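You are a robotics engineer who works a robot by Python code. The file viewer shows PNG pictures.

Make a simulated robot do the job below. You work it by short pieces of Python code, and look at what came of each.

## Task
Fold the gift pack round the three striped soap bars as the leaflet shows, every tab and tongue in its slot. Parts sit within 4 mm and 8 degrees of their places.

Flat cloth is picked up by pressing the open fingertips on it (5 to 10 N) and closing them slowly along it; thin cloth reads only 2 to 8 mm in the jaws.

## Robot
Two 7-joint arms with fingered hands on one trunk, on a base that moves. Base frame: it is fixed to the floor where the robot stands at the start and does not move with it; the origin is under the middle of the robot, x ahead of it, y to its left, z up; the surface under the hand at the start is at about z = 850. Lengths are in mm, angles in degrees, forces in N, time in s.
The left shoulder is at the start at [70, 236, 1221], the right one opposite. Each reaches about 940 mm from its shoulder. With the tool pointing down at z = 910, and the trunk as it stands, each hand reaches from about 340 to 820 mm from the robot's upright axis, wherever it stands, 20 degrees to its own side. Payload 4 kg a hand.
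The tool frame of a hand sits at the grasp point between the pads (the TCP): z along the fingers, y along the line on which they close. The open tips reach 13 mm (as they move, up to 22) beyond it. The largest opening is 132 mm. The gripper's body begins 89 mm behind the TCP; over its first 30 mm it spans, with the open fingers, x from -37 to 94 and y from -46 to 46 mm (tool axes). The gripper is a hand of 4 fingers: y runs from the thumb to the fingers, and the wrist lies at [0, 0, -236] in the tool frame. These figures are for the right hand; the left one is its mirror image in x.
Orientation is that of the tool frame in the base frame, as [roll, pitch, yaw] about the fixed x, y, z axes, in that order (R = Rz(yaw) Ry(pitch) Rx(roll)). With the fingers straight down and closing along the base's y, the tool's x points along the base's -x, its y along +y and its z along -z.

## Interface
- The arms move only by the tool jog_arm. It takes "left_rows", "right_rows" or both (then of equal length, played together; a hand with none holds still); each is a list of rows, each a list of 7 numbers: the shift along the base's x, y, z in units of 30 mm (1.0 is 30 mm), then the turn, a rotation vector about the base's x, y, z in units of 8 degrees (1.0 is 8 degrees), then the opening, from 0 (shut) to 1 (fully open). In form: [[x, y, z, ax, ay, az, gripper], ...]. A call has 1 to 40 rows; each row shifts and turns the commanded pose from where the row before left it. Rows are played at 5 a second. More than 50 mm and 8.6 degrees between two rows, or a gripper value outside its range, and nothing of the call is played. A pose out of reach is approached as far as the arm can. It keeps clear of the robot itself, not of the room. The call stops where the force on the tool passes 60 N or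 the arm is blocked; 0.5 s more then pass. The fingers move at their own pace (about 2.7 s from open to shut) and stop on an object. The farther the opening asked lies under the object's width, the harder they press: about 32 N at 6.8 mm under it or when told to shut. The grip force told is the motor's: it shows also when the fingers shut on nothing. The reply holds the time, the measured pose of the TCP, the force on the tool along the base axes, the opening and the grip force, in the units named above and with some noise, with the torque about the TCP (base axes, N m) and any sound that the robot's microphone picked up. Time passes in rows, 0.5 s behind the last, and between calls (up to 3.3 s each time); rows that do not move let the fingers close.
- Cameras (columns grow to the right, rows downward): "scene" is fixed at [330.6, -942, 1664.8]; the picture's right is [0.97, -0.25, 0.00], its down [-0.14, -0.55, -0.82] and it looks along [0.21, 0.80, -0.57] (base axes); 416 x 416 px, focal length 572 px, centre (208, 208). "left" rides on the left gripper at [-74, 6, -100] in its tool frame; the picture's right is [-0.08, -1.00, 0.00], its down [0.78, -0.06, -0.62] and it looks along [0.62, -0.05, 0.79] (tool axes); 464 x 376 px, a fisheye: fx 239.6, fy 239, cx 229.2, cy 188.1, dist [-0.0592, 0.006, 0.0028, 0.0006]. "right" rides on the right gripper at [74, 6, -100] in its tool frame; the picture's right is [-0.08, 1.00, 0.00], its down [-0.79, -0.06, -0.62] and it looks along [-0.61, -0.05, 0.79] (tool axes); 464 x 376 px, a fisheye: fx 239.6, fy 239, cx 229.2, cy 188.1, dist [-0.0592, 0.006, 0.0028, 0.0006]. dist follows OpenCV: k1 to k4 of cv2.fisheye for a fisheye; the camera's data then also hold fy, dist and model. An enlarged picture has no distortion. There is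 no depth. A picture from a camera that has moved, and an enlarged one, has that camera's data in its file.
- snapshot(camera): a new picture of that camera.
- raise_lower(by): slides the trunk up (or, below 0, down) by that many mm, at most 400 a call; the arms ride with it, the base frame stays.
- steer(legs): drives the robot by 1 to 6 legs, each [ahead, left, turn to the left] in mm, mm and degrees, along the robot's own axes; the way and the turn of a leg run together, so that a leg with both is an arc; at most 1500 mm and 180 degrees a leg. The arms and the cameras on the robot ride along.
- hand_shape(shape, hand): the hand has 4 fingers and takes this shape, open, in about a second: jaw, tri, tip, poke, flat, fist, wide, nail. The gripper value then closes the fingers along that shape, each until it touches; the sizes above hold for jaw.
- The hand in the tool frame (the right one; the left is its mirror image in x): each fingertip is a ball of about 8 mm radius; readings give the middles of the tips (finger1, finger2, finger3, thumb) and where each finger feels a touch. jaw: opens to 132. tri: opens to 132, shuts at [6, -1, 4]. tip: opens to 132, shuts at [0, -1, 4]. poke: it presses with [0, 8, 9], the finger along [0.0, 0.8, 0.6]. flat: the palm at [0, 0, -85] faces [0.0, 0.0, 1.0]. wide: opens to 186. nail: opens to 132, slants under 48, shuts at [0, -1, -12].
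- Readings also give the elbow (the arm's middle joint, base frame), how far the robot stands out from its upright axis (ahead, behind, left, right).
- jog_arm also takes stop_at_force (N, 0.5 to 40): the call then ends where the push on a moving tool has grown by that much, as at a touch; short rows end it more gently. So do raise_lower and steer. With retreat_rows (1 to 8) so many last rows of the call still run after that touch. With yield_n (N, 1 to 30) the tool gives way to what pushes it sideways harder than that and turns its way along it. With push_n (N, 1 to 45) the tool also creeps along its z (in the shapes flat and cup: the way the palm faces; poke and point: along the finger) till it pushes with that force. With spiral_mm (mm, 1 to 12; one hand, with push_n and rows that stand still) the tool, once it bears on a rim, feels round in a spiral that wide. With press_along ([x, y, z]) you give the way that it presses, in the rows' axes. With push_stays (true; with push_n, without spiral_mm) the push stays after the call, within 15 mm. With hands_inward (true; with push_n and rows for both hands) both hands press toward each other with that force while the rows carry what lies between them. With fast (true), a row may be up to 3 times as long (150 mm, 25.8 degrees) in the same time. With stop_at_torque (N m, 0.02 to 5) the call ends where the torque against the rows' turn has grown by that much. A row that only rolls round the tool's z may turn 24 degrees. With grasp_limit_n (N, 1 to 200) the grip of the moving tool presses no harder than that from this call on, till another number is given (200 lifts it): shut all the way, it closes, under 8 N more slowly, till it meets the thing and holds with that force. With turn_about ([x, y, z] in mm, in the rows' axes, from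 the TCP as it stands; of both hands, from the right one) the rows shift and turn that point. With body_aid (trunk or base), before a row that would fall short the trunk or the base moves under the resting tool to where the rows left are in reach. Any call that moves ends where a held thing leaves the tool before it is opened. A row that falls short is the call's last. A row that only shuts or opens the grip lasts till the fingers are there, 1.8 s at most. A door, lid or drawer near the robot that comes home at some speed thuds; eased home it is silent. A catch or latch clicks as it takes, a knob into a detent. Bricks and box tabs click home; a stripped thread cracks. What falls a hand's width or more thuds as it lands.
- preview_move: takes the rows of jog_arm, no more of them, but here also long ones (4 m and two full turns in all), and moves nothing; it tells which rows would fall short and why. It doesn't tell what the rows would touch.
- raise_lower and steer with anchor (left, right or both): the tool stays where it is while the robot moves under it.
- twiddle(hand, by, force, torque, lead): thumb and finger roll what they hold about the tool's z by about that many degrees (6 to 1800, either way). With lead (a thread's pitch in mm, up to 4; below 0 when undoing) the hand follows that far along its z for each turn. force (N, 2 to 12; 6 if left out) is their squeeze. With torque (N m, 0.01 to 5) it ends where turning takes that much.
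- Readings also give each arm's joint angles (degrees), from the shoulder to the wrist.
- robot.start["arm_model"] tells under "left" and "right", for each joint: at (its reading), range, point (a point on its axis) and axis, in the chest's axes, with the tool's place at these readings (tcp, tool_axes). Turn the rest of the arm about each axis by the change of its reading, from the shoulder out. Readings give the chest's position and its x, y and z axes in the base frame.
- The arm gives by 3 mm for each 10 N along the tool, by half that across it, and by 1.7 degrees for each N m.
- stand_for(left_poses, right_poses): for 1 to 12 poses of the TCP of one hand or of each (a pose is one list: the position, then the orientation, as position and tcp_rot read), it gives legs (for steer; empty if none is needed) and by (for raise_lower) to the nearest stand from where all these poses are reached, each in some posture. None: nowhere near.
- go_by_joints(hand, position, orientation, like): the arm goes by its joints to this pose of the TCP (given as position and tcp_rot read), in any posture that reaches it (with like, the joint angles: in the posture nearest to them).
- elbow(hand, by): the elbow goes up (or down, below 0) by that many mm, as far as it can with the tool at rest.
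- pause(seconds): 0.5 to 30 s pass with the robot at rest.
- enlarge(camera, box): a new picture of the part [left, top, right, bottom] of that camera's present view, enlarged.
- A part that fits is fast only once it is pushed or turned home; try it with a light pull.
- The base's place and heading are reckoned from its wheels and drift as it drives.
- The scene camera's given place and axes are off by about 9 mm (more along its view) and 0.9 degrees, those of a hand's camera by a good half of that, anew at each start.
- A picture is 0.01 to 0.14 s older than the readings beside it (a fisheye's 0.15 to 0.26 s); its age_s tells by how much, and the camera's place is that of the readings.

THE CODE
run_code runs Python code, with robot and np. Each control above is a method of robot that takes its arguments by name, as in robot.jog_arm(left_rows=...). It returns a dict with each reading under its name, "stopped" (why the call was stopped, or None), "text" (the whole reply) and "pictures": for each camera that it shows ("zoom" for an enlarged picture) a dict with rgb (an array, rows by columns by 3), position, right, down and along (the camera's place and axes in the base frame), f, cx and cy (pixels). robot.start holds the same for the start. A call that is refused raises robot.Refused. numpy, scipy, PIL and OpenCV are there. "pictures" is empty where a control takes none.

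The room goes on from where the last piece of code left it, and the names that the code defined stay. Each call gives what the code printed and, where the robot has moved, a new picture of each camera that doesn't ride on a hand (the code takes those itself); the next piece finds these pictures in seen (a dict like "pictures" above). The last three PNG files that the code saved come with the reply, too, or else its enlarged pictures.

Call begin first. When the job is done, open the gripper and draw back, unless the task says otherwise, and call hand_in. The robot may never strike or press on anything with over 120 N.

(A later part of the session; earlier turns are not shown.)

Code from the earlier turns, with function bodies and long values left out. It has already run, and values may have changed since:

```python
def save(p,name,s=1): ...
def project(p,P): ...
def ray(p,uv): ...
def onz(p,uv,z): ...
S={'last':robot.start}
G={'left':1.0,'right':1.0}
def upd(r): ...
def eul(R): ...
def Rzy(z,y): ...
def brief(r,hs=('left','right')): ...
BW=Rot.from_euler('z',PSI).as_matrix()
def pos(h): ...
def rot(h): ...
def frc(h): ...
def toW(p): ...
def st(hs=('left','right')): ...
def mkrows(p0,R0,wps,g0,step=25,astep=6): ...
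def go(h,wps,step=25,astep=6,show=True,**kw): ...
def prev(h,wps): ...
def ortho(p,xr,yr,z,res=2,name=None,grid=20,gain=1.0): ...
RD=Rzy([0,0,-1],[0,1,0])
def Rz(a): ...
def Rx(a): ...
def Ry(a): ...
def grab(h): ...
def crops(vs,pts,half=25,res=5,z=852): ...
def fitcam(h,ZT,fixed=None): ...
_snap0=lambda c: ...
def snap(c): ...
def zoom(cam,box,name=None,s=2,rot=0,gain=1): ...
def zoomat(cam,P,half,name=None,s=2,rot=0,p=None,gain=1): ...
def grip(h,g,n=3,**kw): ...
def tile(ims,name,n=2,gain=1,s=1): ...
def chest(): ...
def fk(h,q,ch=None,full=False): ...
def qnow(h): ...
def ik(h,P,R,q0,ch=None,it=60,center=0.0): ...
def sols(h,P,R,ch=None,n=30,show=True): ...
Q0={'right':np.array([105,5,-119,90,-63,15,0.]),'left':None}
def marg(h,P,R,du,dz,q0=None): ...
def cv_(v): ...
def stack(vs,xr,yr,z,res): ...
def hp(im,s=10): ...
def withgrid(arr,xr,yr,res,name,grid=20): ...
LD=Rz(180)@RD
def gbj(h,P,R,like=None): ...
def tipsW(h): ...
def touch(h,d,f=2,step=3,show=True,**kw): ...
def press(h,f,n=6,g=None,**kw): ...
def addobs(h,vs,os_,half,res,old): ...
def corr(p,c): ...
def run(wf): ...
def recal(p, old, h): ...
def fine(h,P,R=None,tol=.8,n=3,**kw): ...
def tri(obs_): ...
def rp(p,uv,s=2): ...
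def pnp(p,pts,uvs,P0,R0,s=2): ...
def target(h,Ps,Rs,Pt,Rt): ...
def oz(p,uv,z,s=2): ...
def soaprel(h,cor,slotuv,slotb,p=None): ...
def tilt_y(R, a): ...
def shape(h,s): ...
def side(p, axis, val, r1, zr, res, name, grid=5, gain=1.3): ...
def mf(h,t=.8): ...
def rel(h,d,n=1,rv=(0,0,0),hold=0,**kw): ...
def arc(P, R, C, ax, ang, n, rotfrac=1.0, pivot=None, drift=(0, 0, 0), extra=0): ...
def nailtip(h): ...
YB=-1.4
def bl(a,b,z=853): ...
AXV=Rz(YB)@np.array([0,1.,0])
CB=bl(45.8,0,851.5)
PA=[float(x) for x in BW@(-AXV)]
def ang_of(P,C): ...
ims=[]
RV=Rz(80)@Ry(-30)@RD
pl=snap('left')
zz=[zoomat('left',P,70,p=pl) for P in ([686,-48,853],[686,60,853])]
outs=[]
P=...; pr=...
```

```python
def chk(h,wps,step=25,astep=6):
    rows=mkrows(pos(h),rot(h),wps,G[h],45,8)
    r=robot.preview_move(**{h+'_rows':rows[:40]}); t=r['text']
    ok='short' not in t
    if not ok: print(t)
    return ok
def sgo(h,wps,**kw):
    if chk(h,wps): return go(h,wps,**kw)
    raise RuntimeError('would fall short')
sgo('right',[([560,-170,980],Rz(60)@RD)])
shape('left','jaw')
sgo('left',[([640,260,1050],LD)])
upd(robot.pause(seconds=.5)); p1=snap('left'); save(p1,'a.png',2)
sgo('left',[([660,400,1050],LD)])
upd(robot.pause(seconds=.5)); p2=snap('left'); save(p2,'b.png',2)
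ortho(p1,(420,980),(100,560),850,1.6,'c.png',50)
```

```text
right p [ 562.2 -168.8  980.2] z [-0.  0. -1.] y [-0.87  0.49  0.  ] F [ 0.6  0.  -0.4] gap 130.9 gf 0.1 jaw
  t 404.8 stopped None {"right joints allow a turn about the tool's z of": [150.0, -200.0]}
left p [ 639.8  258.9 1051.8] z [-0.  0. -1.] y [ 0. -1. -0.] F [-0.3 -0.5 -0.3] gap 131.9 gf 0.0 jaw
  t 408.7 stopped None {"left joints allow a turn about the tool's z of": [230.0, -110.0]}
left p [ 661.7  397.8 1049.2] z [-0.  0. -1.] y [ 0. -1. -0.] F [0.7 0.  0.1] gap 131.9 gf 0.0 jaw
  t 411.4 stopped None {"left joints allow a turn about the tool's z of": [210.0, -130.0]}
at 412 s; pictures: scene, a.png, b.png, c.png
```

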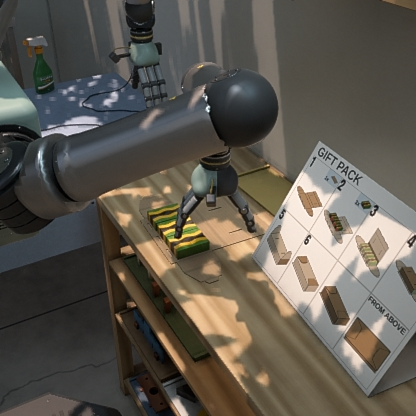

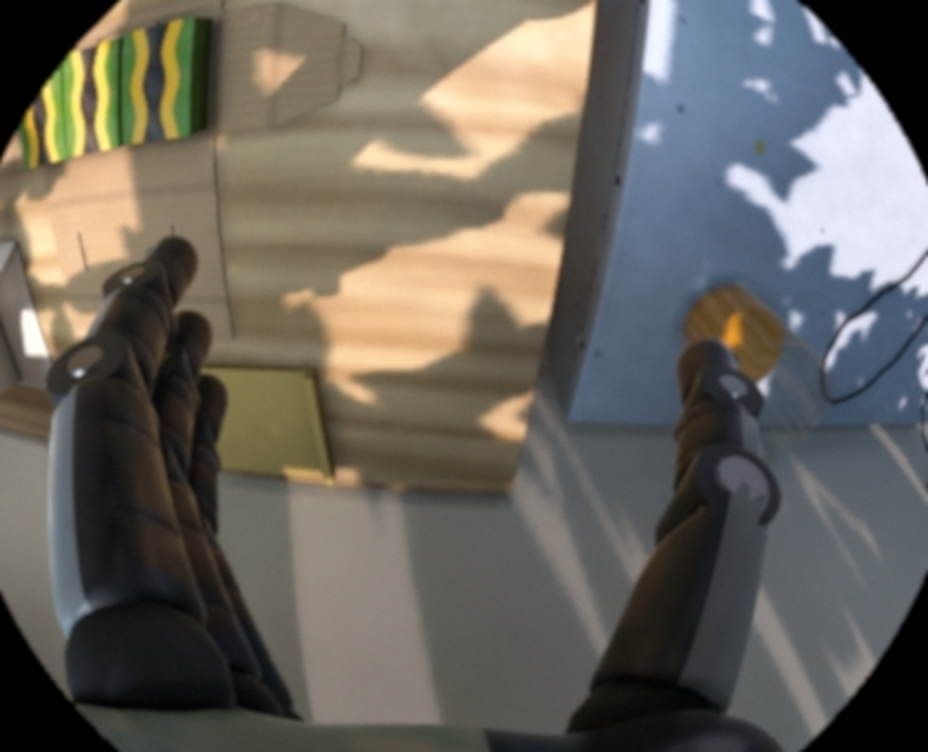

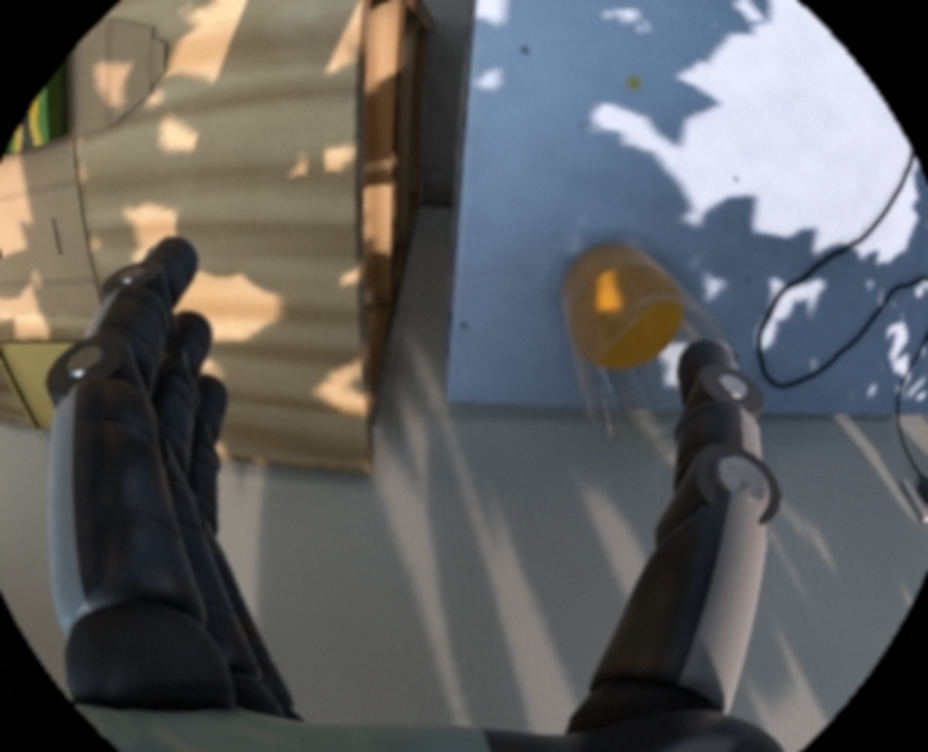

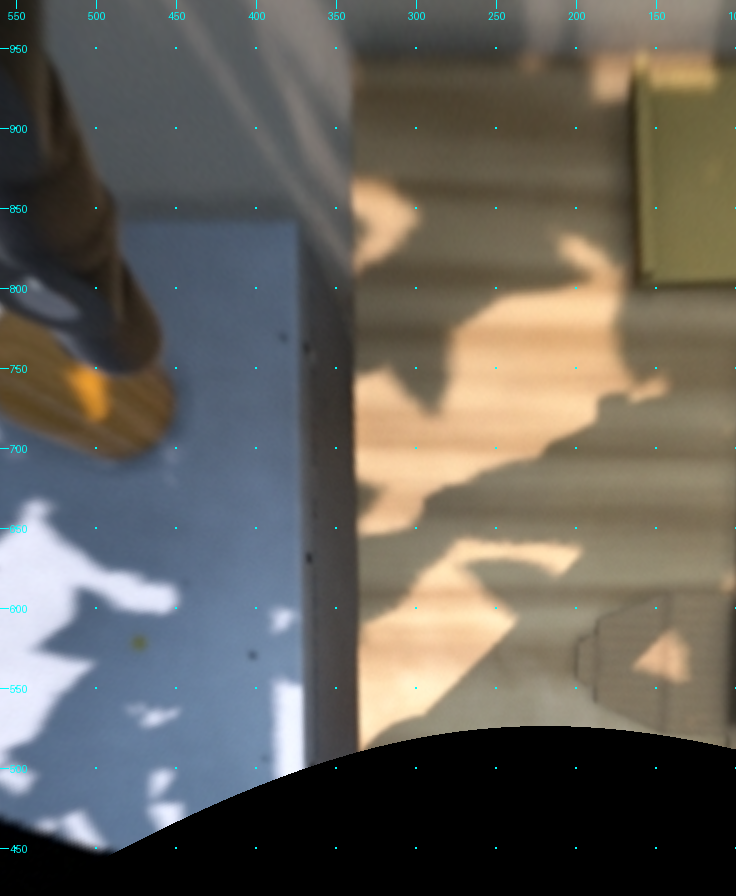

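```python
sgo('left',[([640,250,1000],LD)])
def info(h,P,R,du=0,dz=0,q0=None):
    m,q,pts=marg(h,P,R,du,dz,q0); print(h,np.round(P),'m',round(m),q.round(0),'elbow',pts[3].round(0),'j5',pts[4].round(0),'wrist',pts[5].round(0)); return q
Q0['right']=np.array([105,5,-119,90,-63,15,0.]); Q0['left']=np.array([105,20,-119,95,-63,11,0.])
for u in (770,745):
    info('right',[u,-30,866],tilt_y(Rz(90)@RD,18))
def sideR(h,dn,yaw=0,flip=False):
    # tool points across the table, dn degrees below the horizontal; tool y toward the robot
    s=-1 if h=='left' else 1
    return Rz(yaw)@Rzy([0,s*np.cos(np.radians(dn)),-np.sin(np.radians(dn))],[-1 if not flip else 1,0,0])
print(sideR('left',35))
for flip in (False,True):
  for P in ([720,85,872],[690,85,950],[600,85,1000],[520,85,960]):
    info('left',P,sideR('left',35,0,flip))
info('left',[720,85,875],tilt_y(LD,45))
```

```text
left p [640.5 252.3 999.7] z [-0.  0. -1.] y [ 0. -1. -0.] F [ 0.4 -0.   0.1] gap 131.9 gf 0.1 jaw
  t 414.3 stopped None {"left joints allow a turn about the tool's z of": [240.0, -110.0]}
right [770 -30 866] m -212 [  98.  -17. -147.   32.  -27.   82.   -6.] elbow [ 519. -119. 1241.] j5 [ 754.   19. 1170.] wrist [ 820.   27. 1129.]
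right [745 -30 866] m -135 [  99.  -17. -147.   38.  -43.   74.  -18.] elbow [ 519. -122. 1250.] j5 [ 742.   25. 1160.] wrist [ 802.   13. 1110.]
[[ 0.   -1.    0.  ]
 [-0.57  0.   -0.82]
 [ 0.82  0.   -0.57]]
left [720  85 872] m 46 [ 76.  43. -95.  79. -38.  36. -45.] elbow [ 455.  449. 1154.] j5 [ 687.  312. 1071.] wrist [ 720.  279. 1008.]
left [690  85 950] m 44 [ 82.  51. -93.  93. -40.  33. -37.] elbow [ 432.  483. 1190.] j5 [ 655.  317. 1144.] wrist [ 690.  279. 1086.]
left [ 600   85 1000] m 28 [ 82.  63. -86. 116. -42.  27. -28.] elbow [ 373.  529. 1200.] j5 [ 569.  326. 1189.] wrist [ 600.  279. 1136.]
left [520  85 960] m 15 [ 68.  71. -81. 129. -39.  18. -31.] elbow [ 324.  552. 1177.] j5 [ 499.  332. 1149.] wrist [ 520.  279. 1096.]
left [720  85 872] m 38 [ 71.  43. -85.  78. -46.  34. 130.] elbow [ 452.  446. 1135.] j5 [ 692.  313. 1072.] wrist [ 720.  279. 1007.]
left [690  85 950] m 33 [ 75.  50. -81.  92. -49.  31. 139.] elbow [ 429.  480. 1164.] j5 [ 660.  319. 1146.] wrist [ 690.  279. 1085.]
left [ 600   85 1000] m 23 [ 70.  62. -71. 115. -50.  25. 149.] elbow [ 372.  526. 1170.] j5 [ 571.  327. 1190.] wrist [ 600.  279. 1135.]
left [520  85 960] m 15 [ 58.  70. -68. 129. -44.  18. 148.] elbow [ 320.  550. 1157.] j5 [ 500.  333. 1149.] wrist [ 520.  279. 1095.]
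left [720  85 875] m 40 [ 82.  41. -98.  82. -44.  29.  48.] elbow [ 469.  439. 1181.] j5 [ 692.  283. 1109.] wrist [ 720.  252. 1042.]
at 414 s; pictures: scene
```

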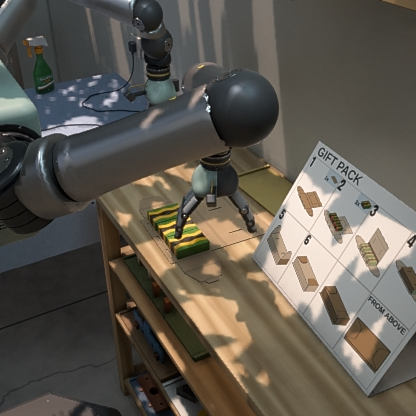

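```python
sgo('right',[([560,-220,990],Rz(90)@RD)])
Rd=Rz(-2.3)@LD
sgo('left',[([690,60,960],Rd),([690,2,900],Rd),([690,2,874],Rd)])
r=press('left',7,12); print(tipsW('left'))
P0=pos('left'); R0=rot('left')
r=go('left',[(P0+[-28,4,0],Rz(2.3)@R0,None,14)],push_n=7); mf('left')
rel('left',[0,0,12],3); sgo('left',[([600,10,1000],LD)])
def top(h,xr,yr,z,name,res=3.5,pts=None,half=60,grid=10,gain=1.2):
    upd(robot.pause(seconds=.5)); p=snap(h); zz=[]
    for P in (pts or []):
        try: zz.append(zoomat(h,P,half,p=p))
        except Exception as e: print(e)
    ortho([p]+zz,xr,yr,z,res,name,grid,gain); return [p]+zz
V=top('left',(455,770),(-190,210),853,'a.png',3,[[665,-50,853],[665,60,853],[530,-130,853],[530,140,853],[490,60,853],[490,-50,853]],grid=20)
```

```text
right p [ 558.4 -220.2  988. ] z [ 0.  0. -1.] y [-1. -0. -0.] F [-1.1 -0.1  0. ] gap 130.9 gf 0.0 jaw
  t 415.7 stopped None {"right joints allow a turn about the tool's z of": [180.0, -160.0]}
left p [688.3   0.7 874.7] z [-0. -0. -1.] y [-0.04 -1.    0.  ] F [-0.6 -0.4 -0.8] gap 131.9 gf 0.0 jaw
  t 419.6 stopped None {"left joints allow a turn about the tool's z of": [260.0, -110.0]}
left p [689.6   2.1 865.6] z [-0.   -0.01 -1.  ] y [-0.04 -1.    0.01] F [-0.8  1.2  6.2] gap 131.8 gf 0.1 jaw
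  t 422.5 stopped None {'left_mean force': [0.05, 0.68, 4.75], 'left_touch': [[-23.2, 73.3, 11.8], [-0.2, 74.0, 12.0], [22.6, 73.8, 11.7], [0.2, -75.9, 11.0]], 'right_mean force': [-0.03, 0.06, -0.06], "left joints allow a turn about the tool's z of": [260.0, -110.0]}
[[663.87 -71.27 860.49]
 [687.07 -71.91 859.39]
 [709.96 -72.52 861.19]
 [691.9   78.33 862.2 ]]
left p [663.9   4.  863.9] z [ 0. -0. -1.] y [ 0. -1.  0.] F [ 3.9 -0.7  9.1] gap 131.9 gf 0.2 jaw
  t 425.8 stopped None {'left_touch': [[-23.0, 72.8, 12.0], [0.4, 73.5, 11.8], [22.5, 72.7, 13.0], [-0.1, -75.8, 11.4]], "left joints allow a turn about the tool's z of": [270.0, -100.0]}
left p [664.5   5.6 864. ] meanF [ 3.49 -0.15  7.19] touch [[-22.9, 74.2, 12.0], [-0.7, 74.2, 11.5], [23.1, 74.7, 11.3], [0.2, -76.2, 10.7]] gap 130.3
left p [600.5   9.9 996.5] z [-0.    0.01 -1.  ] y [ 0.01 -1.   -0.01] F [ 0.3  0.6 -0.8] gap 132.0 gf 0.0 jaw
  t 429.9 stopped None {"left joints allow a turn about the tool's z of": [280.0, -80.0]}
at 430 s; pictures: scene, a.png
```

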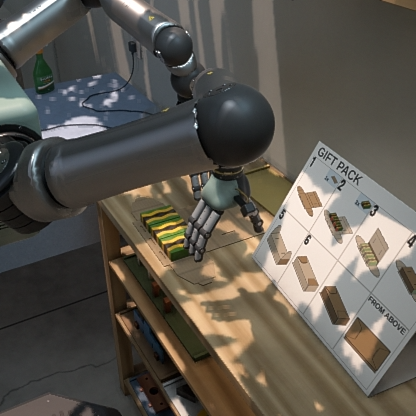

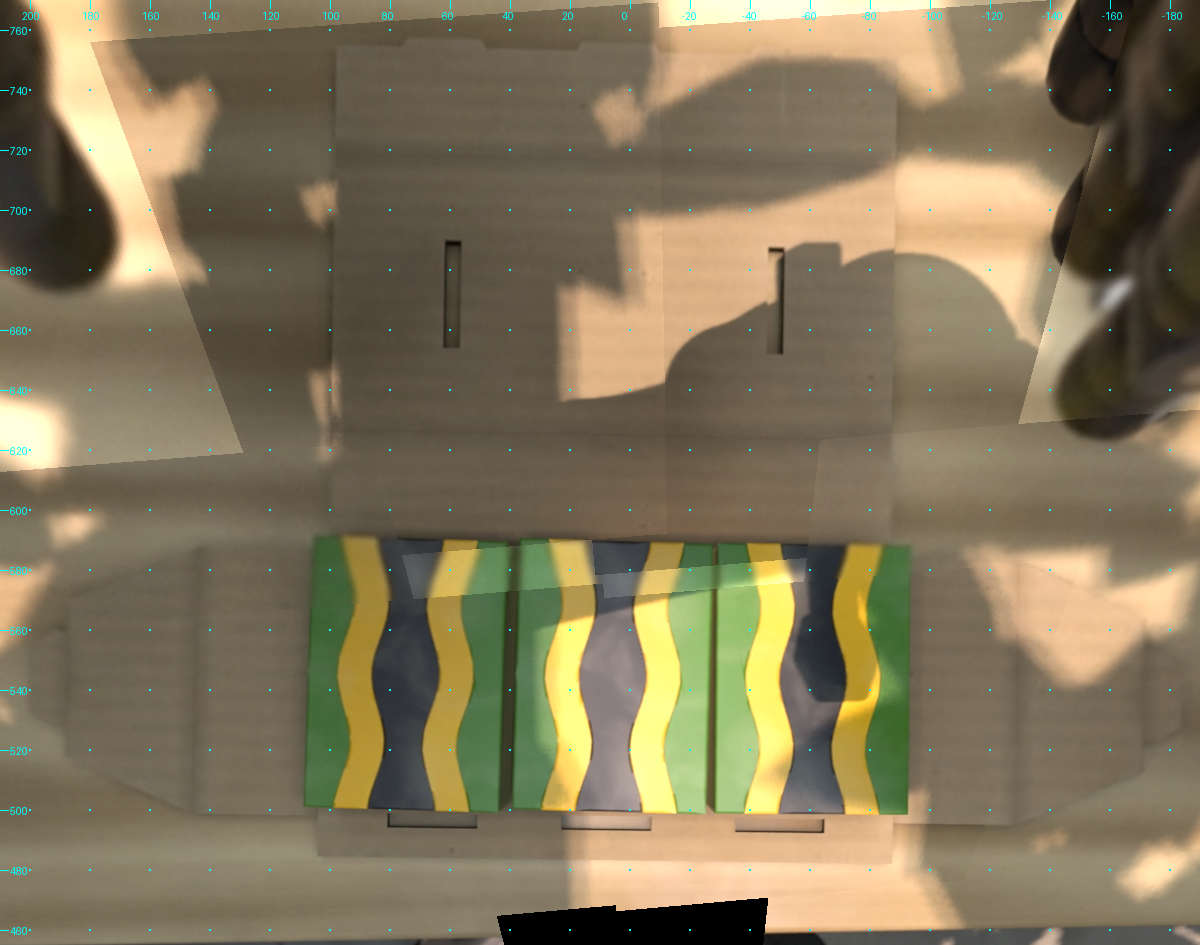

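```python
Rd=Rz(-.9)@LD
sgo('left',[([628,5,930],Rd),([628,5,900],Rd),([628,5,874],Rd)]); print(tipsW('left'))
r=press('left',5.5,12)
P0=pos('left'); R0=rot('left')
r=go('left',[(P0+[14,92,0],Rz(-1)@R0,None,30)],push_n=5.5); mf('left')
rel('left',[0,0,12],3); sgo('left',[([628,95,930],LD),([610,100,1000],LD)])
V=top('left',(455,790),(-100,300),853,'a.png',3,[[680,40,853],[680,150,853],[500,150,853],[500,40,853]],grid=20)
```

```text
left p [626.9   4.2 877.4] z [-0. -0. -1.] y [-0.01 -1.    0.  ] F [ 0.3 -0.9 -0.1] gap 132.0 gf 0.0 jaw
  t 432.8 stopped None {"left joints allow a turn about the tool's z of": [270.0, -90.0]}
[[603.04 -70.05 872.56]
 [626.13 -70.44 872.56]
 [648.94 -70.01 872.46]
 [626.97  80.07 873.64]]
left p [627.1   3.  865.4] z [ 0. -0. -1.] y [-0.01 -1.    0.  ] F [-0.6 -1.3  5.4] gap 131.9 gf 0.1 jaw
  t 435.7 stopped None {'left_mean force': [0.13, -0.26, 2.64], 'left_touch': [[-23.3, 73.6, 12.3], [-0.2, 73.9, 11.6], [23.3, 74.3, 13.5], [-0.1, -76.3, 12.0]], 'right_mean force': [0.05, 0.04, -0.11], "left joints allow a turn about the tool's z of": [270.0, -90.0]}
left p [642.   94.7 863.9] z [-0.   -0.01 -1.  ] y [-0.03 -1.    0.01] F [-1.  -4.   5.6] gap 130.9 gf 0.0 jaw
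  t 442.2 stopped None {'left_touch': [[-23.8, 75.3, 10.7], [0.2, 76.6, 10.9], [23.1, 76.2, 10.7], [-0.7, -75.9, 11.7]], "left joints allow a turn about the tool's z of": [260.0, -100.0]}
left p [642.1  94.4 864.3] meanF [-0.66 -3.65  6.48] touch [[-23.7, 73.2, 12.4], [0.2, 74.1, 12.6], [23.0, 74.3, 12.0], [-0.4, -74.6, 13.5]] gap 131.7
left p [ 608.9  100.3 1000.6] z [ 0. -0. -1.] y [-0.01 -1.    0.  ] F [ 0.5  0.9 -0.1] gap 131.8 gf 0.0 jaw
  t 445.9 stopped None {"left joints allow a turn about the tool's z of": [260.0, -90.0]}
at 446 s; pictures: scene, a.png
```

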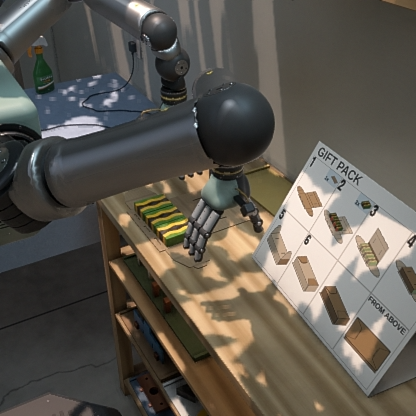

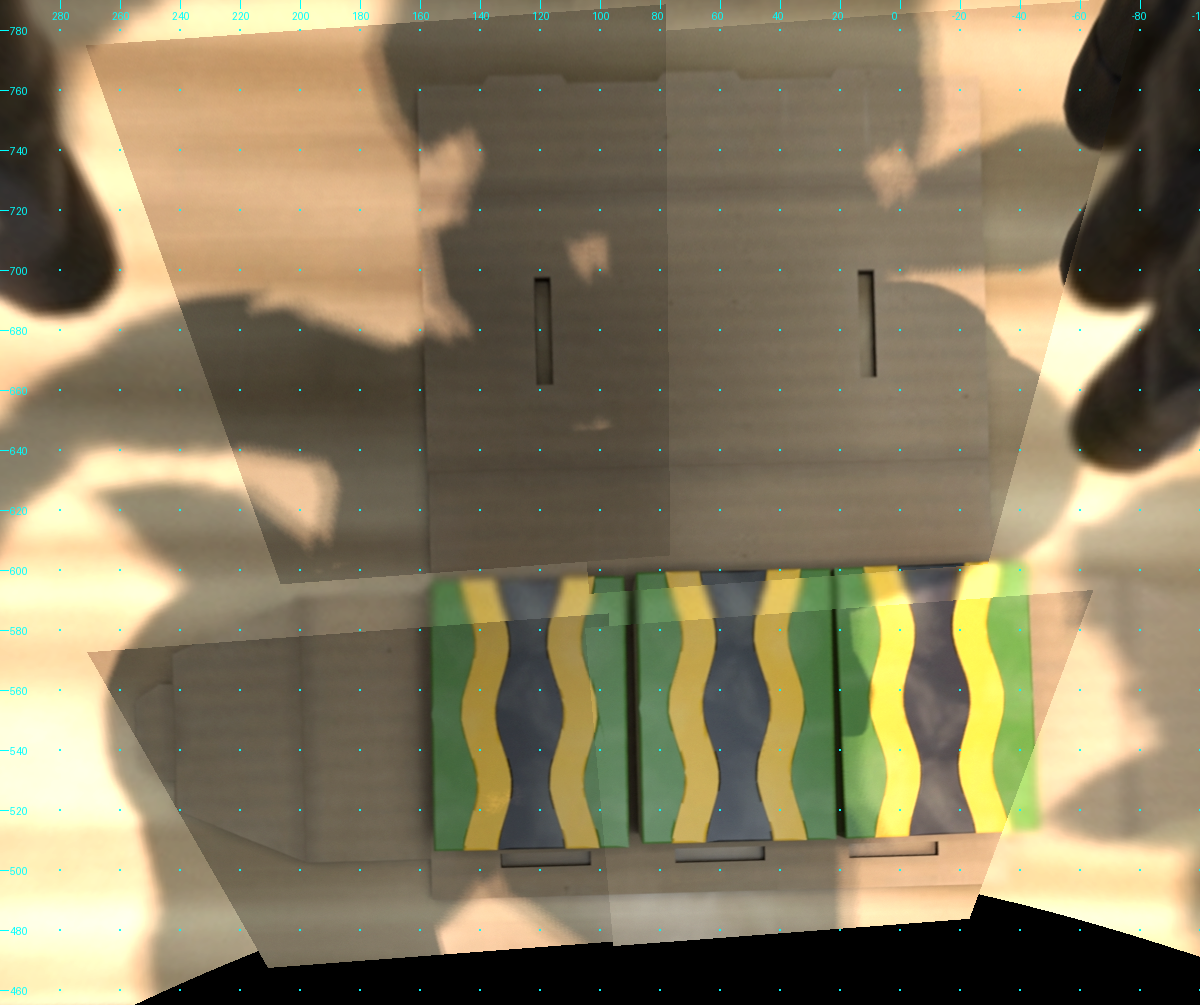

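```python
YB=1.4; BC=np.array([681,65,0])-Rz(YB)@np.array([129.3,0,0]); print(BC)
AXV=Rz(YB)@np.array([0,1.,0]); CB=bl(45.8,0,851.5)
RPl=Rz(YB)@tilt_y(LD,24); RPr=Rz(YB)@tilt_y(RD,24)
Pl=bl(160,93.2+13,864.7); Pr=bl(160,-93.2-13,864.7)
info('left',Pl,RPl); info('right',Pr,RPr)
shape('left','poke'); shape('right','poke')
sgo('left',[(Pl+[-30,0,80],RPl),(Pl+[0,0,12],RPl)]); fine('left',Pl+[0,0,8],RPl)
sgo('right',[([600,-70,980],RD),(Pr+[-40,0,70],RPr),(Pr+[0,0,25],RPr)]); fine('right',Pr+[0,0,10],RPr)
print(tipsW('left'),tipsW('right'))
pl=snap('left'); pr=snap('right'); tile([pl['rgb'],pr['rgb']],'a.png',2,1.2,1.4)
zoomat('scene',[720,-80,1000],80,'b.png')
```

```text
[551.74  61.84   0.  ]
left [709. 172. 865.] m 28 [  93.   42. -108.   86.  -56.   20.   49.] elbow [ 469.  444. 1231.] j5 [ 687.  282. 1155.] wrist [ 707.  268. 1081.]
right [714. -40. 865.] m 31 [  92.   26. -108.   82.  -53.   17.   59.] elbow [ 518. -361. 1230.] j5 [ 697. -156. 1154.] wrist [ 717. -136. 1081.]
left p [707.4 170.2 877.2] z [ 0.01 -0.4  -0.92] y [ 0.03 -0.92  0.4 ] F [-1.   0.3 -1.5] gap 0.1 gf 0.1 poke
  t 452.3 stopped None {"left joints allow a turn about the tool's z of": [240.0, -130.0]}
left p [709.3 171.9 872.7] z [ 0.02 -0.41 -0.91] y [ 0.02 -0.91  0.41] F [-0.9  0.2  0.1] gap 0.1 gf 0.0 poke
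  t 453.5 stopped None {"left joints allow a turn about the tool's z of": [240.0, -130.0]}
right p [716.9 -40.  887.9] z [-0.01  0.41 -0.91] y [-0.02  0.91  0.41] F [-0.  -0.1 -0.6] gap 0.1 gf 0.0 poke
  t 459.5 stopped None {"right joints allow a turn about the tool's z of": [120.0, -250.0]}
right p [714.1 -40.4 875.7] z [-0.01  0.41 -0.91] y [-0.01  0.91  0.41] F [-0.6  0.9  0.4] gap 0.1 gf 0.0 poke
  t 461.1 stopped None {"right joints allow a turn about the tool's z of": [120.0, -250.0]}
[[686.84 175.22 906.89]
 [708.54 175.24 907.69]
 [731.63 176.28 907.29]
 [709.73 170.28 869.04]] [[691.04 -43.58 910.01]
 [713.96 -44.1  910.19]
 [737.25 -43.78 910.2 ]
 [713.25 -39.06 872.69]]
at 461 s; pictures: scene, a.png, b.png
```

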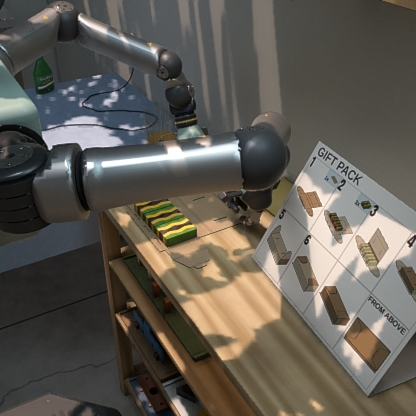

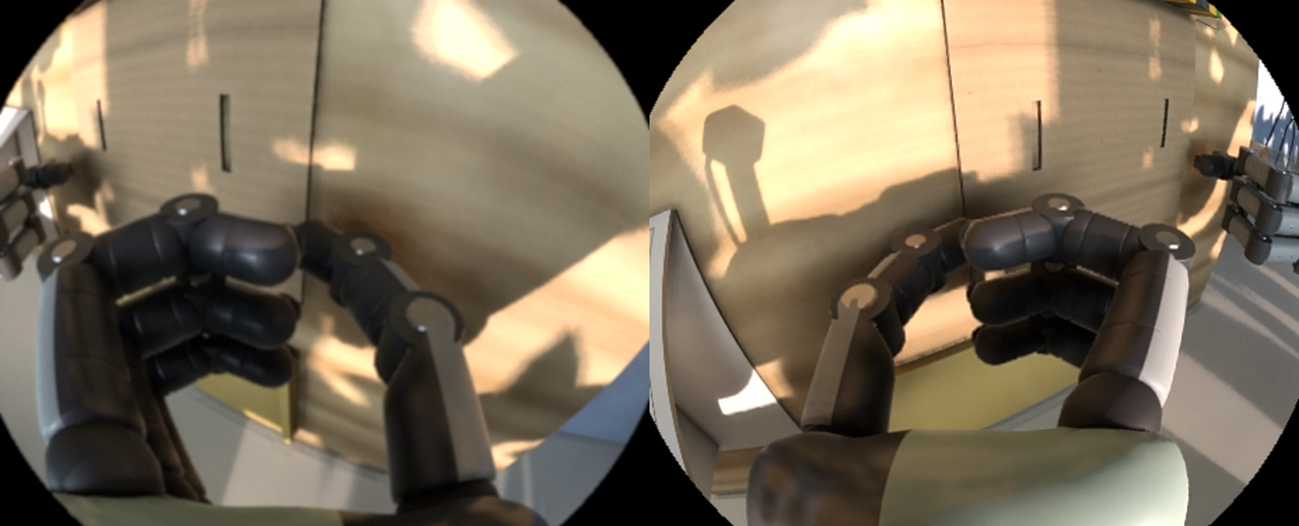

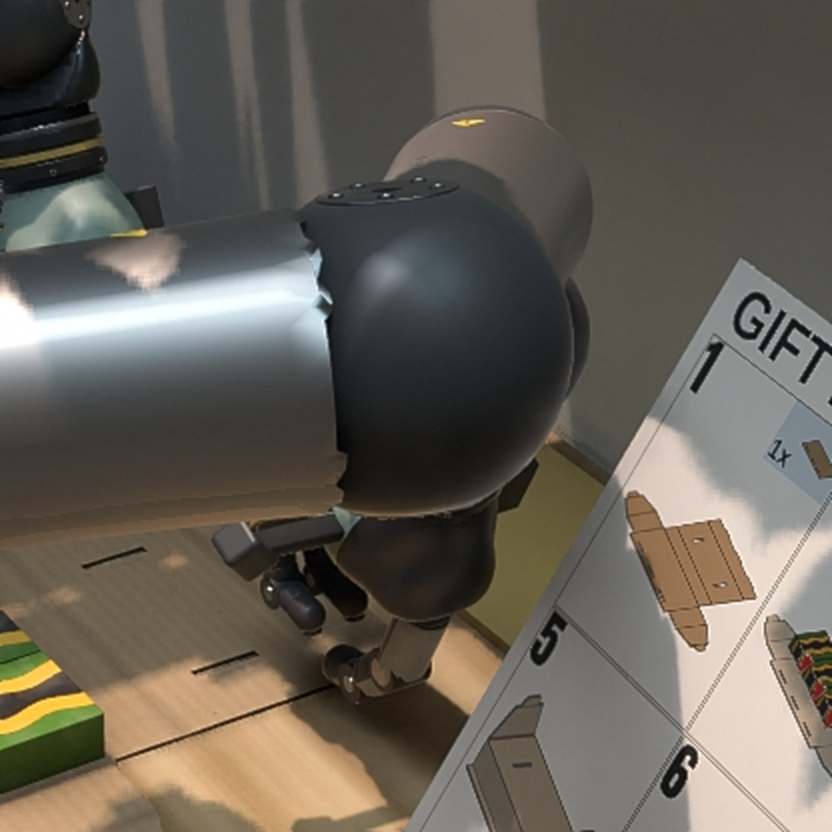

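```python
for h,P in(('left',Pl),('right',Pr)):
    r=go(h,[(P+[0,0,-5],None)],step=1,stop_at_force=2,show=False); mf(h)
Z=[[0,0,0,0,0,0,1.0]]
def both(rowsL,rowsR,**kw):
    r=upd(robot.jog_arm(left_rows=rowsL,right_rows=rowsR,**kw)); return r
def mf2(t=1):
    r=upd(robot.pause(seconds=t))
    for h in('left','right'): print(h,pos(h).round(1),'meanF',(BW.T@np.array(r[h+'_mean force'])).round(2),r.get(h+'_touch'))
    return [BW.T@np.array(r[h+'_mean force']) for h in('left','right')]
r=both(Z*16,Z*16,push_n=10,hands_inward=True); st(); mf2()
for h in('left','right'):
    w=arc(pos(h),rot(h),CB,-AXV,70,14); q=qnow(h)
    for x in w[5::2]:
        q,err,m,pts=ik(h,x[0],x[1],q,None,80,.3); print(x[0].round(0),round(err,1),round(m),q.round(0),pts[3].round(0))
    chk(h,w)
pl=snap('left'); pr=snap('right')
tile([zoomat('left',pos('right')+[0,5,-8],22,p=pl)['rgb'],zoomat('right',pos('left')+[0,-5,-8],22,p=pr)['rgb']],'a.png',2,1.6,1.3)
```

```text
left p [710.2 173.5 862.9] meanF [ 0.24 -0.2   0.83] touch [None, None, None, [-0.3, -4.4, 11.9]] gap 0.1
right p [714.4 -40.8 862.4] meanF [ 0.02 -0.13  0.42] touch None gap 0.1
left p [710.  170.1 862.6] z [ 0.02 -0.4  -0.92] y [ 0.02 -0.92  0.4 ] F [ 0.3 10.6  0.7] gap 0.1 gf 0.0 poke
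right p [715.  -35.3 863. ] z [-0.01  0.4  -0.92] y [-0.01  0.92  0.4 ] F [ -1.1 -10.3   2.9] gap 0.1 gf 0.1 poke
  t 473.2 stopped None {'left_mean force': [-3.22, 8.64, 3.74], 'left_touch': [None, None, None, [-0.7, 2.1, 13.8]], 'right_mean force': [1.15, -8.7, 3.87], 'right_touch': [None, None, None, [1.9, 1.9, 14.4]], "left joints allow a turn about the tool's z of": [240.0, -130.0], "right joints allow a turn about the tool's z of": [120.0, -250.0]}
left [710.1 170.  862.6] meanF [-0.94 10.49  0.99] [None, None, None, [-1.6, 1.9, 13.7]]
right [715.  -35.3 863. ] meanF [-1.34 -9.74  2.36] [None, None, None, [2.2, 2.0, 14.0]]
[689. 169. 919.] 0.0 26 [ 80.  62. -88. 118. -48. -17.  43.] [ 380.  525. 1192.]
[676. 169. 934.] 0.0 17 [ 67.  67. -78. 127. -41. -27.  35.] [ 345.  541. 1169.]
[660. 169. 947.] 0.0 10 [ 51.  71. -69. 134. -27. -36.  20.] [ 306.  554. 1148.]
[643. 168. 957.] 0.0 6 [ 33.  74. -63. 138.  -1. -40.  -5.] [ 268.  561. 1132.]
[624. 168. 964.] 0.0 4 [ 12.  72. -56. 140.  24. -35. -34.] [ 235.  556. 1099.]
[694. -36. 919.] 0.0 30 [ 87.  40. -96. 114. -49. -23.  57.] [ 476. -436. 1206.]
[681. -36. 934.] 0.0 22 [ 80.  44. -91. 122. -47. -37.  51.] [ 459. -454. 1178.]
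[665. -36. 947.] 0.0 15 [ 66.  47. -82. 129. -38. -51.  35.] [ 429. -471. 1127.]
[648. -37. 957.] 0.0 10 [ 44.  50. -74. 134.  -4. -59.  -7.] [ 370. -483. 1056.]
[629. -37. 964.] 0.0 7 [ 16.  42. -61. 137.  29. -50. -58.] [ 281. -448.  963.]
at 474 s; pictures: scene, a.png
```

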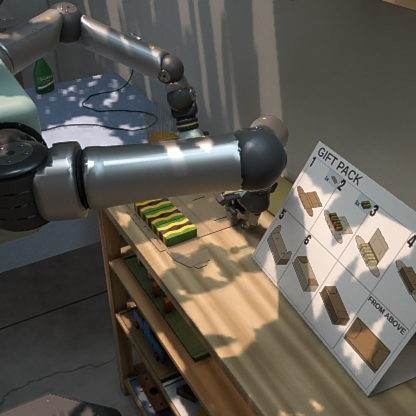

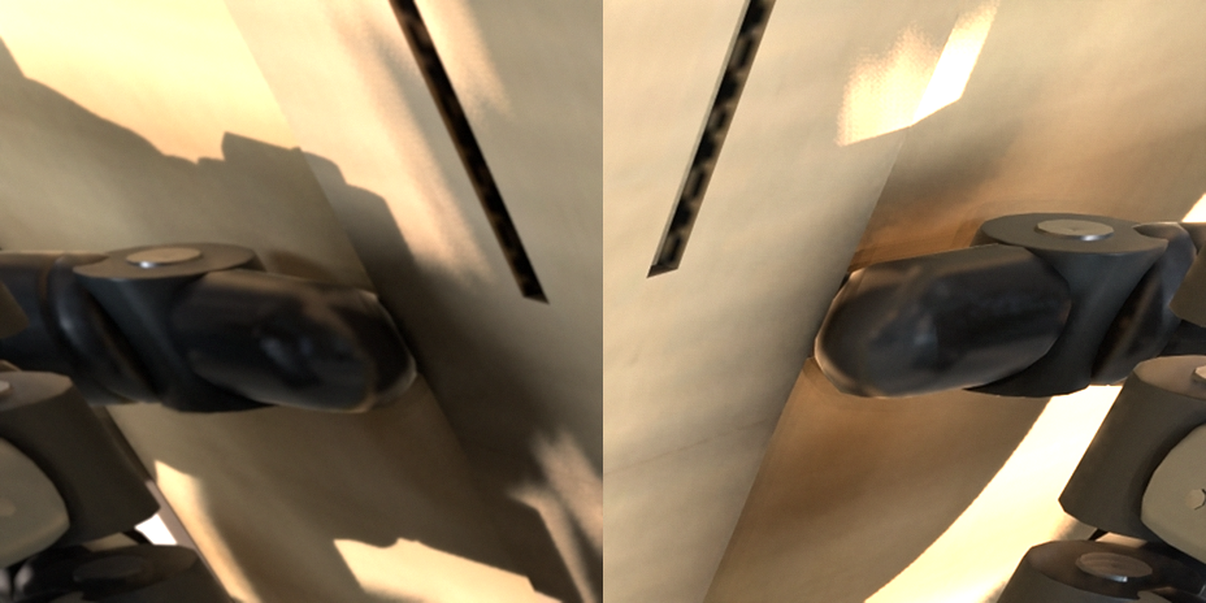

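```python
def swing2(ang,n,C,f=10,shift=(0,0,0)):
    row=[float(x) for x in list(BW@np.array(shift,float)/n/30)+list(BW@(-AXV)*ang/n/8)+[1.0]]
    return both([row]*n+Z,[row]*n+Z,push_n=f,hands_inward=True,turn_about=[float(x) for x in BW@(C-pos('right'))])
def ntip(h): return pos(h)+rot(h)@np.array([0,2,14.])
def rep():
    F=mf2(1.5); Ft=F[0]+F[1]; th,rr=ang_of((ntip('left')+ntip('right'))/2,CB)
    t_=Rz(YB)@np.array([-np.sin(np.radians(th)),0,np.cos(np.radians(th))]); r_=np.cross(AXV,t_)
    print('  ang',round(th,1),'r',round(rr,1),'Ft',(Ft@t_).round(2),'Fr',(Ft@r_).round(2)); return F
for k in range(3):
    r=swing2(17,8,CB); print(r['stopped']); F=rep()
    if F[0][1]<6: break
pl=snap('left'); pr=snap('right'); tile([pl['rgb'],pr['rgb']],'a.png',2,1.2,1.4)
```

```text
None
left [701.3 167.6 894.2] meanF [ 0.09 11.42 -0.86] [None, None, None, [1.1, 3.0, 14.7]]
right [705.7 -34.4 895.1] meanF [ -0.57 -10.87  -0.65] [None, None, None, [1.8, 2.3, 14.0]]
  ang 16.1 r 114.1 Ft -1.32 Fr -0.87
None
left [684.9 168.2 923.8] meanF [-0.04  8.92 -0.84] [None, None, None, [1.6, 2.6, 13.6]]
right [689.9 -36.4 924.1] meanF [-0.31 -9.23 -0.55] [None, None, None, [1.5, 2.9, 13.9]]
  ang 32.9 r 115.1 Ft -0.97 Fr -1.06
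None
left [658.9 165.7 947.8] meanF [-0.28 11.19 -0.72] [None, None, None, [0.8, 2.8, 14.0]]
right [663.6 -36.4 947.3] meanF [  0.44 -11.48  -0.18] [None, None, None, [4.0, 1.9, 15.1]]
  ang 50.4 r 114.8 Ft -0.69 Fr -0.59
at 485 s; pictures: scene, a.png
```

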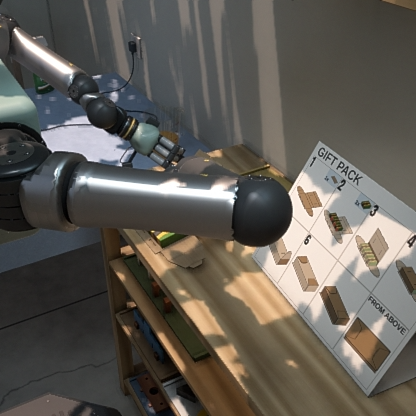

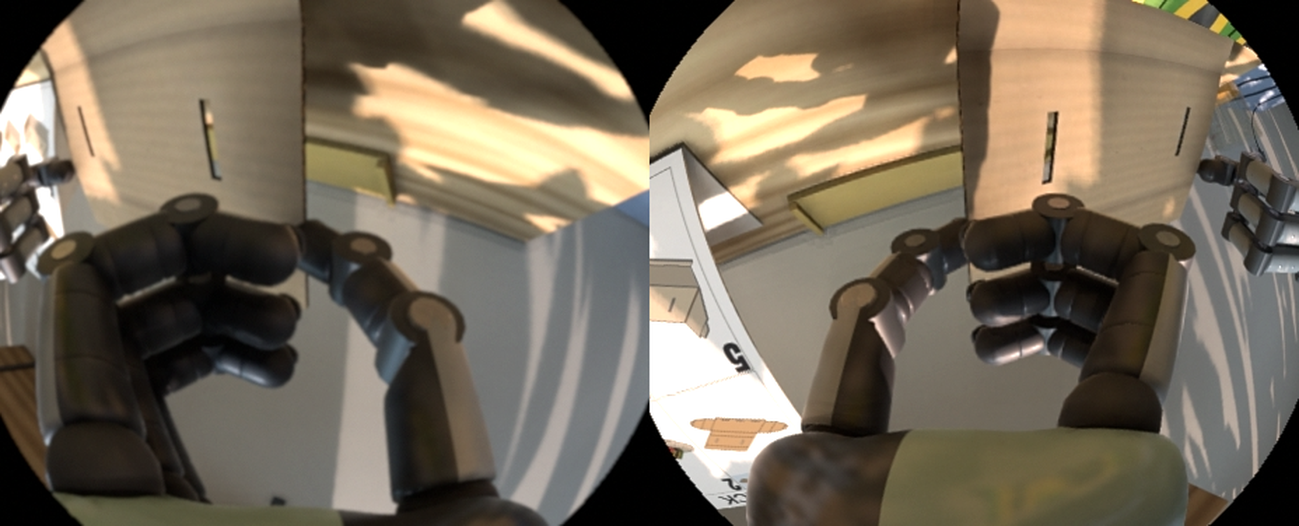

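```python
r=swing2(14,8,CB); print(r['stopped']); F=rep(); print(qnow('left'),qnow('right'))
for k in range(2):
    r=swing2(-10,5,CB); F=rep()
def relb(dl,dr,n,**kw):
    rl=[float(x) for x in list(BW@np.array(dl,float)/n/30)+[0,0,0,G['left']]]; rr=[float(x) for x in list(BW@np.array(dr,float)/n/30)+[0,0,0,G['right']]]
    return both([rl]*n,[rr]*n,**kw)
relb(AXV*22,-AXV*22,6); mf2()
pl=snap('left'); pr=snap('right'); tile([pl['rgb'],pr['rgb']],'a.png',2,1.2,1.4)
```

```text
None
left [633.9 167.6 961.9] meanF [ 0.39  9.29 -0.73] [None, None, None, [-1.1, 1.8, 14.9]]
right [638.9 -36.6 959.5] meanF [-0.34 -8.89 -0.54] [None, None, None, [1.9, 2.9, 14.2]]
  ang 64.4 r 115.4 Ft -0.6 Fr -1.12
[  78.6   73.  -123.3  140.2   28.3  -40.6  -16.9] [  79.9   44.3 -126.3  135.5   43.5  -59.4  -20.4]
left [651.  167.7 952. ] meanF [-0.28  9.36 -1.42] [None, None, None, [1.2, 2.6, 14.0]]
right [656.6 -36.3 951.2] meanF [ 0.48 -9.68  0.23] [None, None, None, [3.5, 2.0, 14.8]]
  ang 54.6 r 114.4 Ft -0.85 Fr -0.86
left [668.4 167.2 941.7] meanF [ 0.16  9.79 -1.21] [None, None, None, [-0.4, 1.5, 15.5]]
right [673.  -36.1 939. ] meanF [ -0.03 -10.02  -0.33] [None, None, None, [2.4, 2.6, 14.1]]
  ang 44.5 r 114.6 Ft -1.19 Fr -0.99
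left [667.8 184.6 941.4] meanF [ 0.08 -0.15  0.  ] None
right [674.4 -52.3 942. ] meanF [-0.03 -0.06 -0.15] None
at 498 s; pictures: scene, a.png
```

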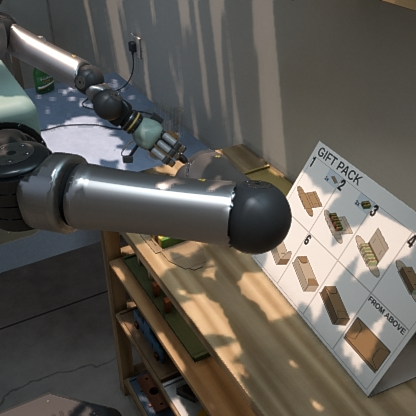

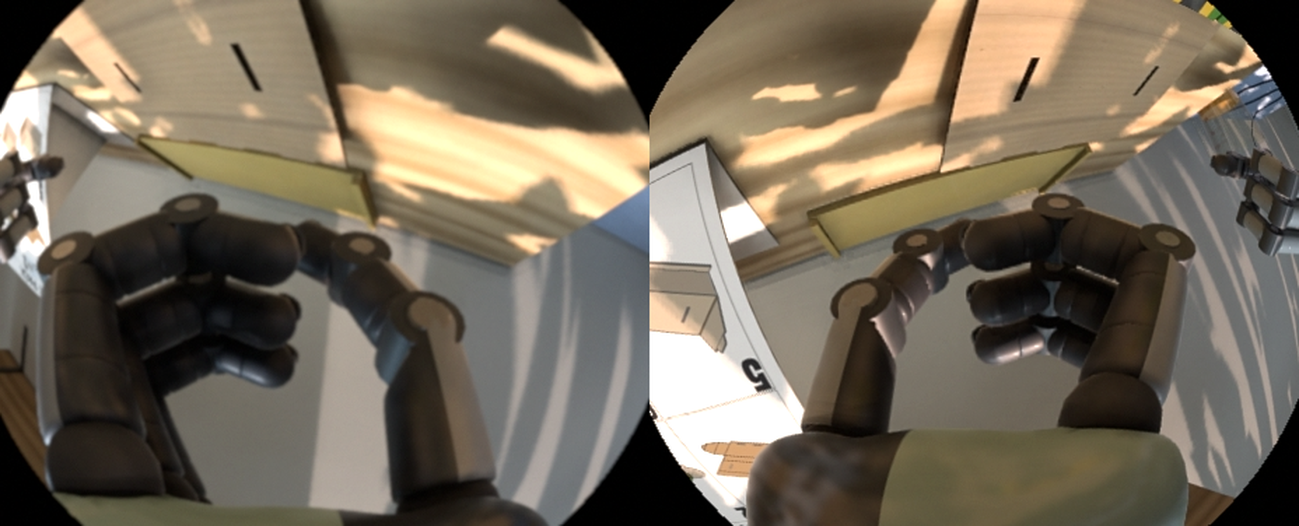

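```python
save(pl,'a.png',2); save(pr,'b.png',2)
zl=zoomat('left',[700,160,865],70,p=pl); zr=zoomat('right',[700,-27,865],70,p=pr)
I1=side([pl,zl],1,159.5,(580,790),(840,920),5,None,10,1.5); I2=side([pr,zr],1,-27.5,(580,790),(840,920),5,None,10,1.5)
tile([np.asarray(I1),np.asarray(I2)],'c.png',1)
```

```text
at 498 s; pictures: a.png, b.png, c.png
```

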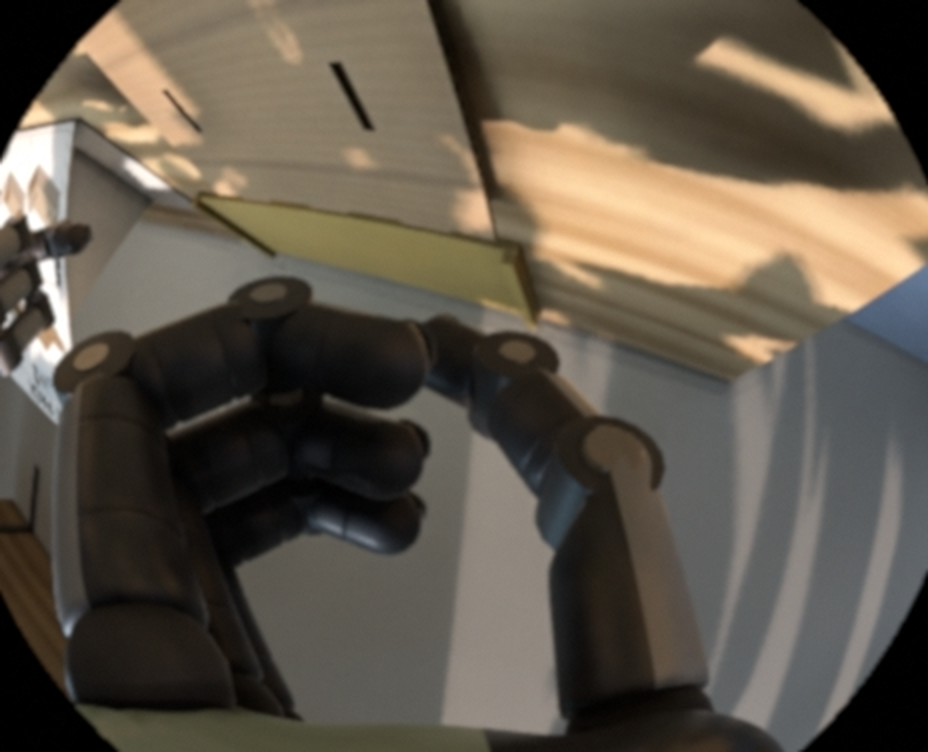

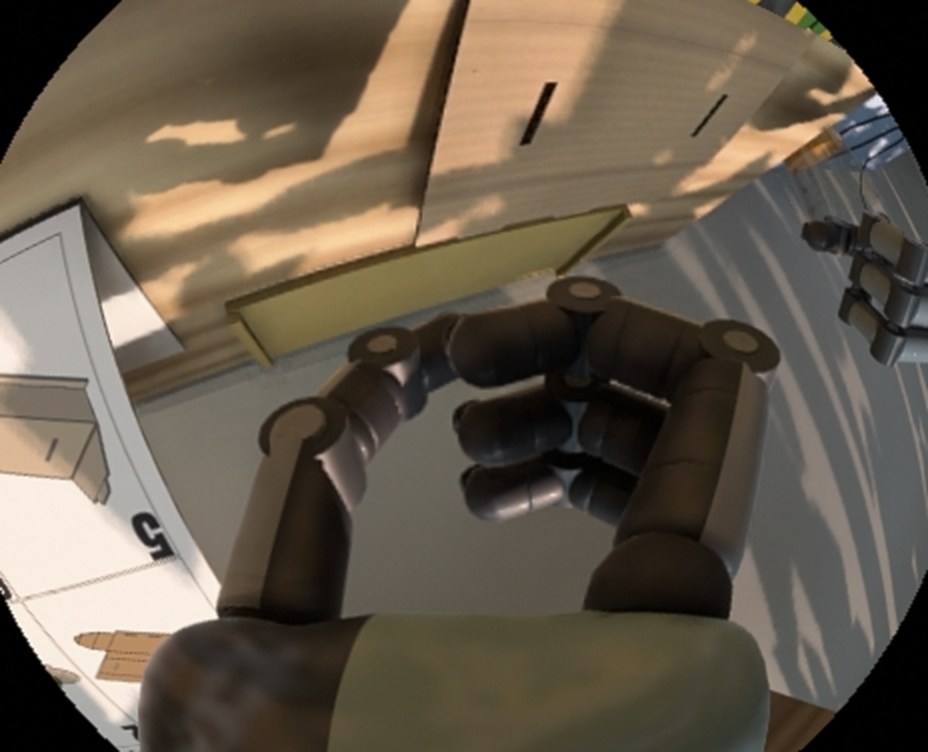

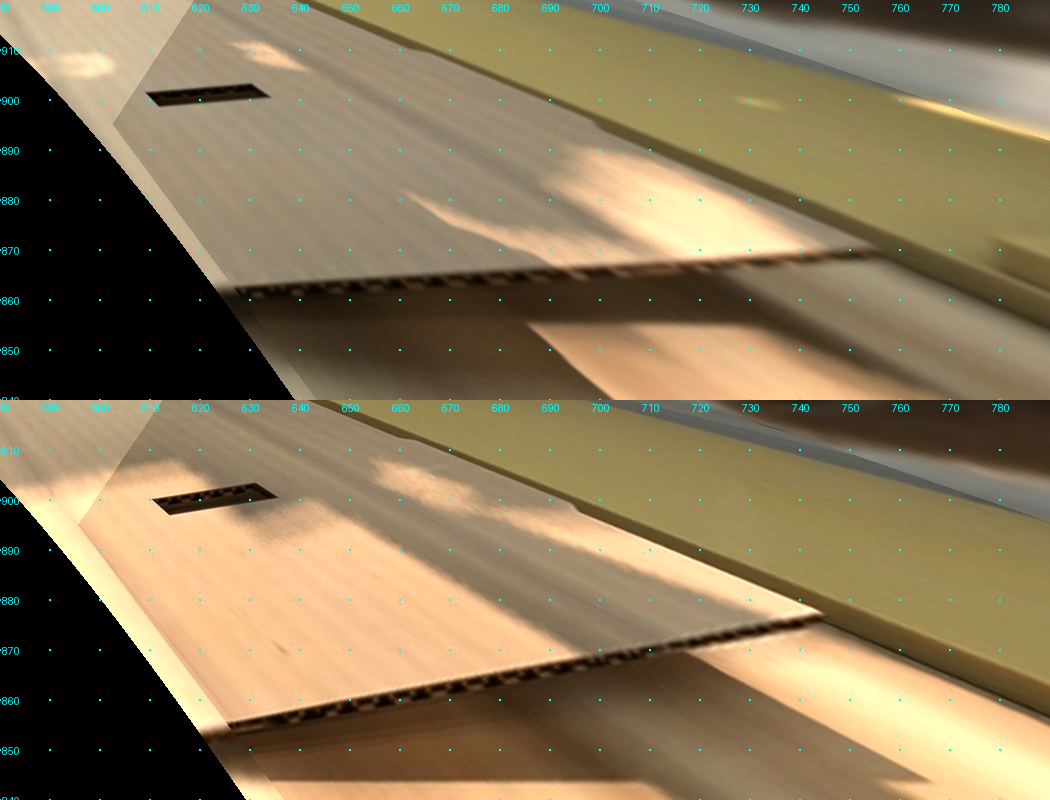

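```python
sgo('right',[([660,-90,950],Ry(-15)@RPr)])
sgo('left',[([640,170,980],Ry(-10)@RPl)]); shape('left','jaw')
sgo('left',[([590,65,1000],LD)])
V=top('left',(470,790),(-130,270),853,'a.png',3,[[680,10,860],[680,120,860],[500,120,853],[500,10,853],[740,120,870],[740,10,870]],grid=20)
print(V[0]['position'])
pr=snap('right'); zr=zoomat('right',[740,-27,865],50,'b.png',2,180,pr); print(pr['position'])
```

```text
right p [658.9 -90.2 947.3] z [ 0.23  0.41 -0.89] y [-0.12  0.91  0.39] F [ 0.   0.  -0.2] gap 0.1 gf 0.1 poke
  t 499.0 stopped None {"right joints allow a turn about the tool's z of": [110.0, -250.0]}
left p [639.5 170.2 979.4] z [ 0.17 -0.4  -0.9 ] y [-0.05 -0.91  0.4 ] F [-0.3  0.2 -0.4] gap 0.1 gf 0.0 poke
  t 501.2 stopped None {"left joints allow a turn about the tool's z of": [240.0, -110.0]}
left p [ 590.2   64.2 1001.5] z [ 0.  0. -1.] y [-0.01 -1.   -0.  ] F [ 0.6 -0.3  0.6] gap 131.9 gf 0.2 jaw
  t 504.4 stopped None {"left joints allow a turn about the tool's z of": [270.0, -80.0]}
[ 521.53   59.14 1095.89]
[ 557.62 -130.45 1029.41]
at 505 s; pictures: scene, a.png, b.png
```

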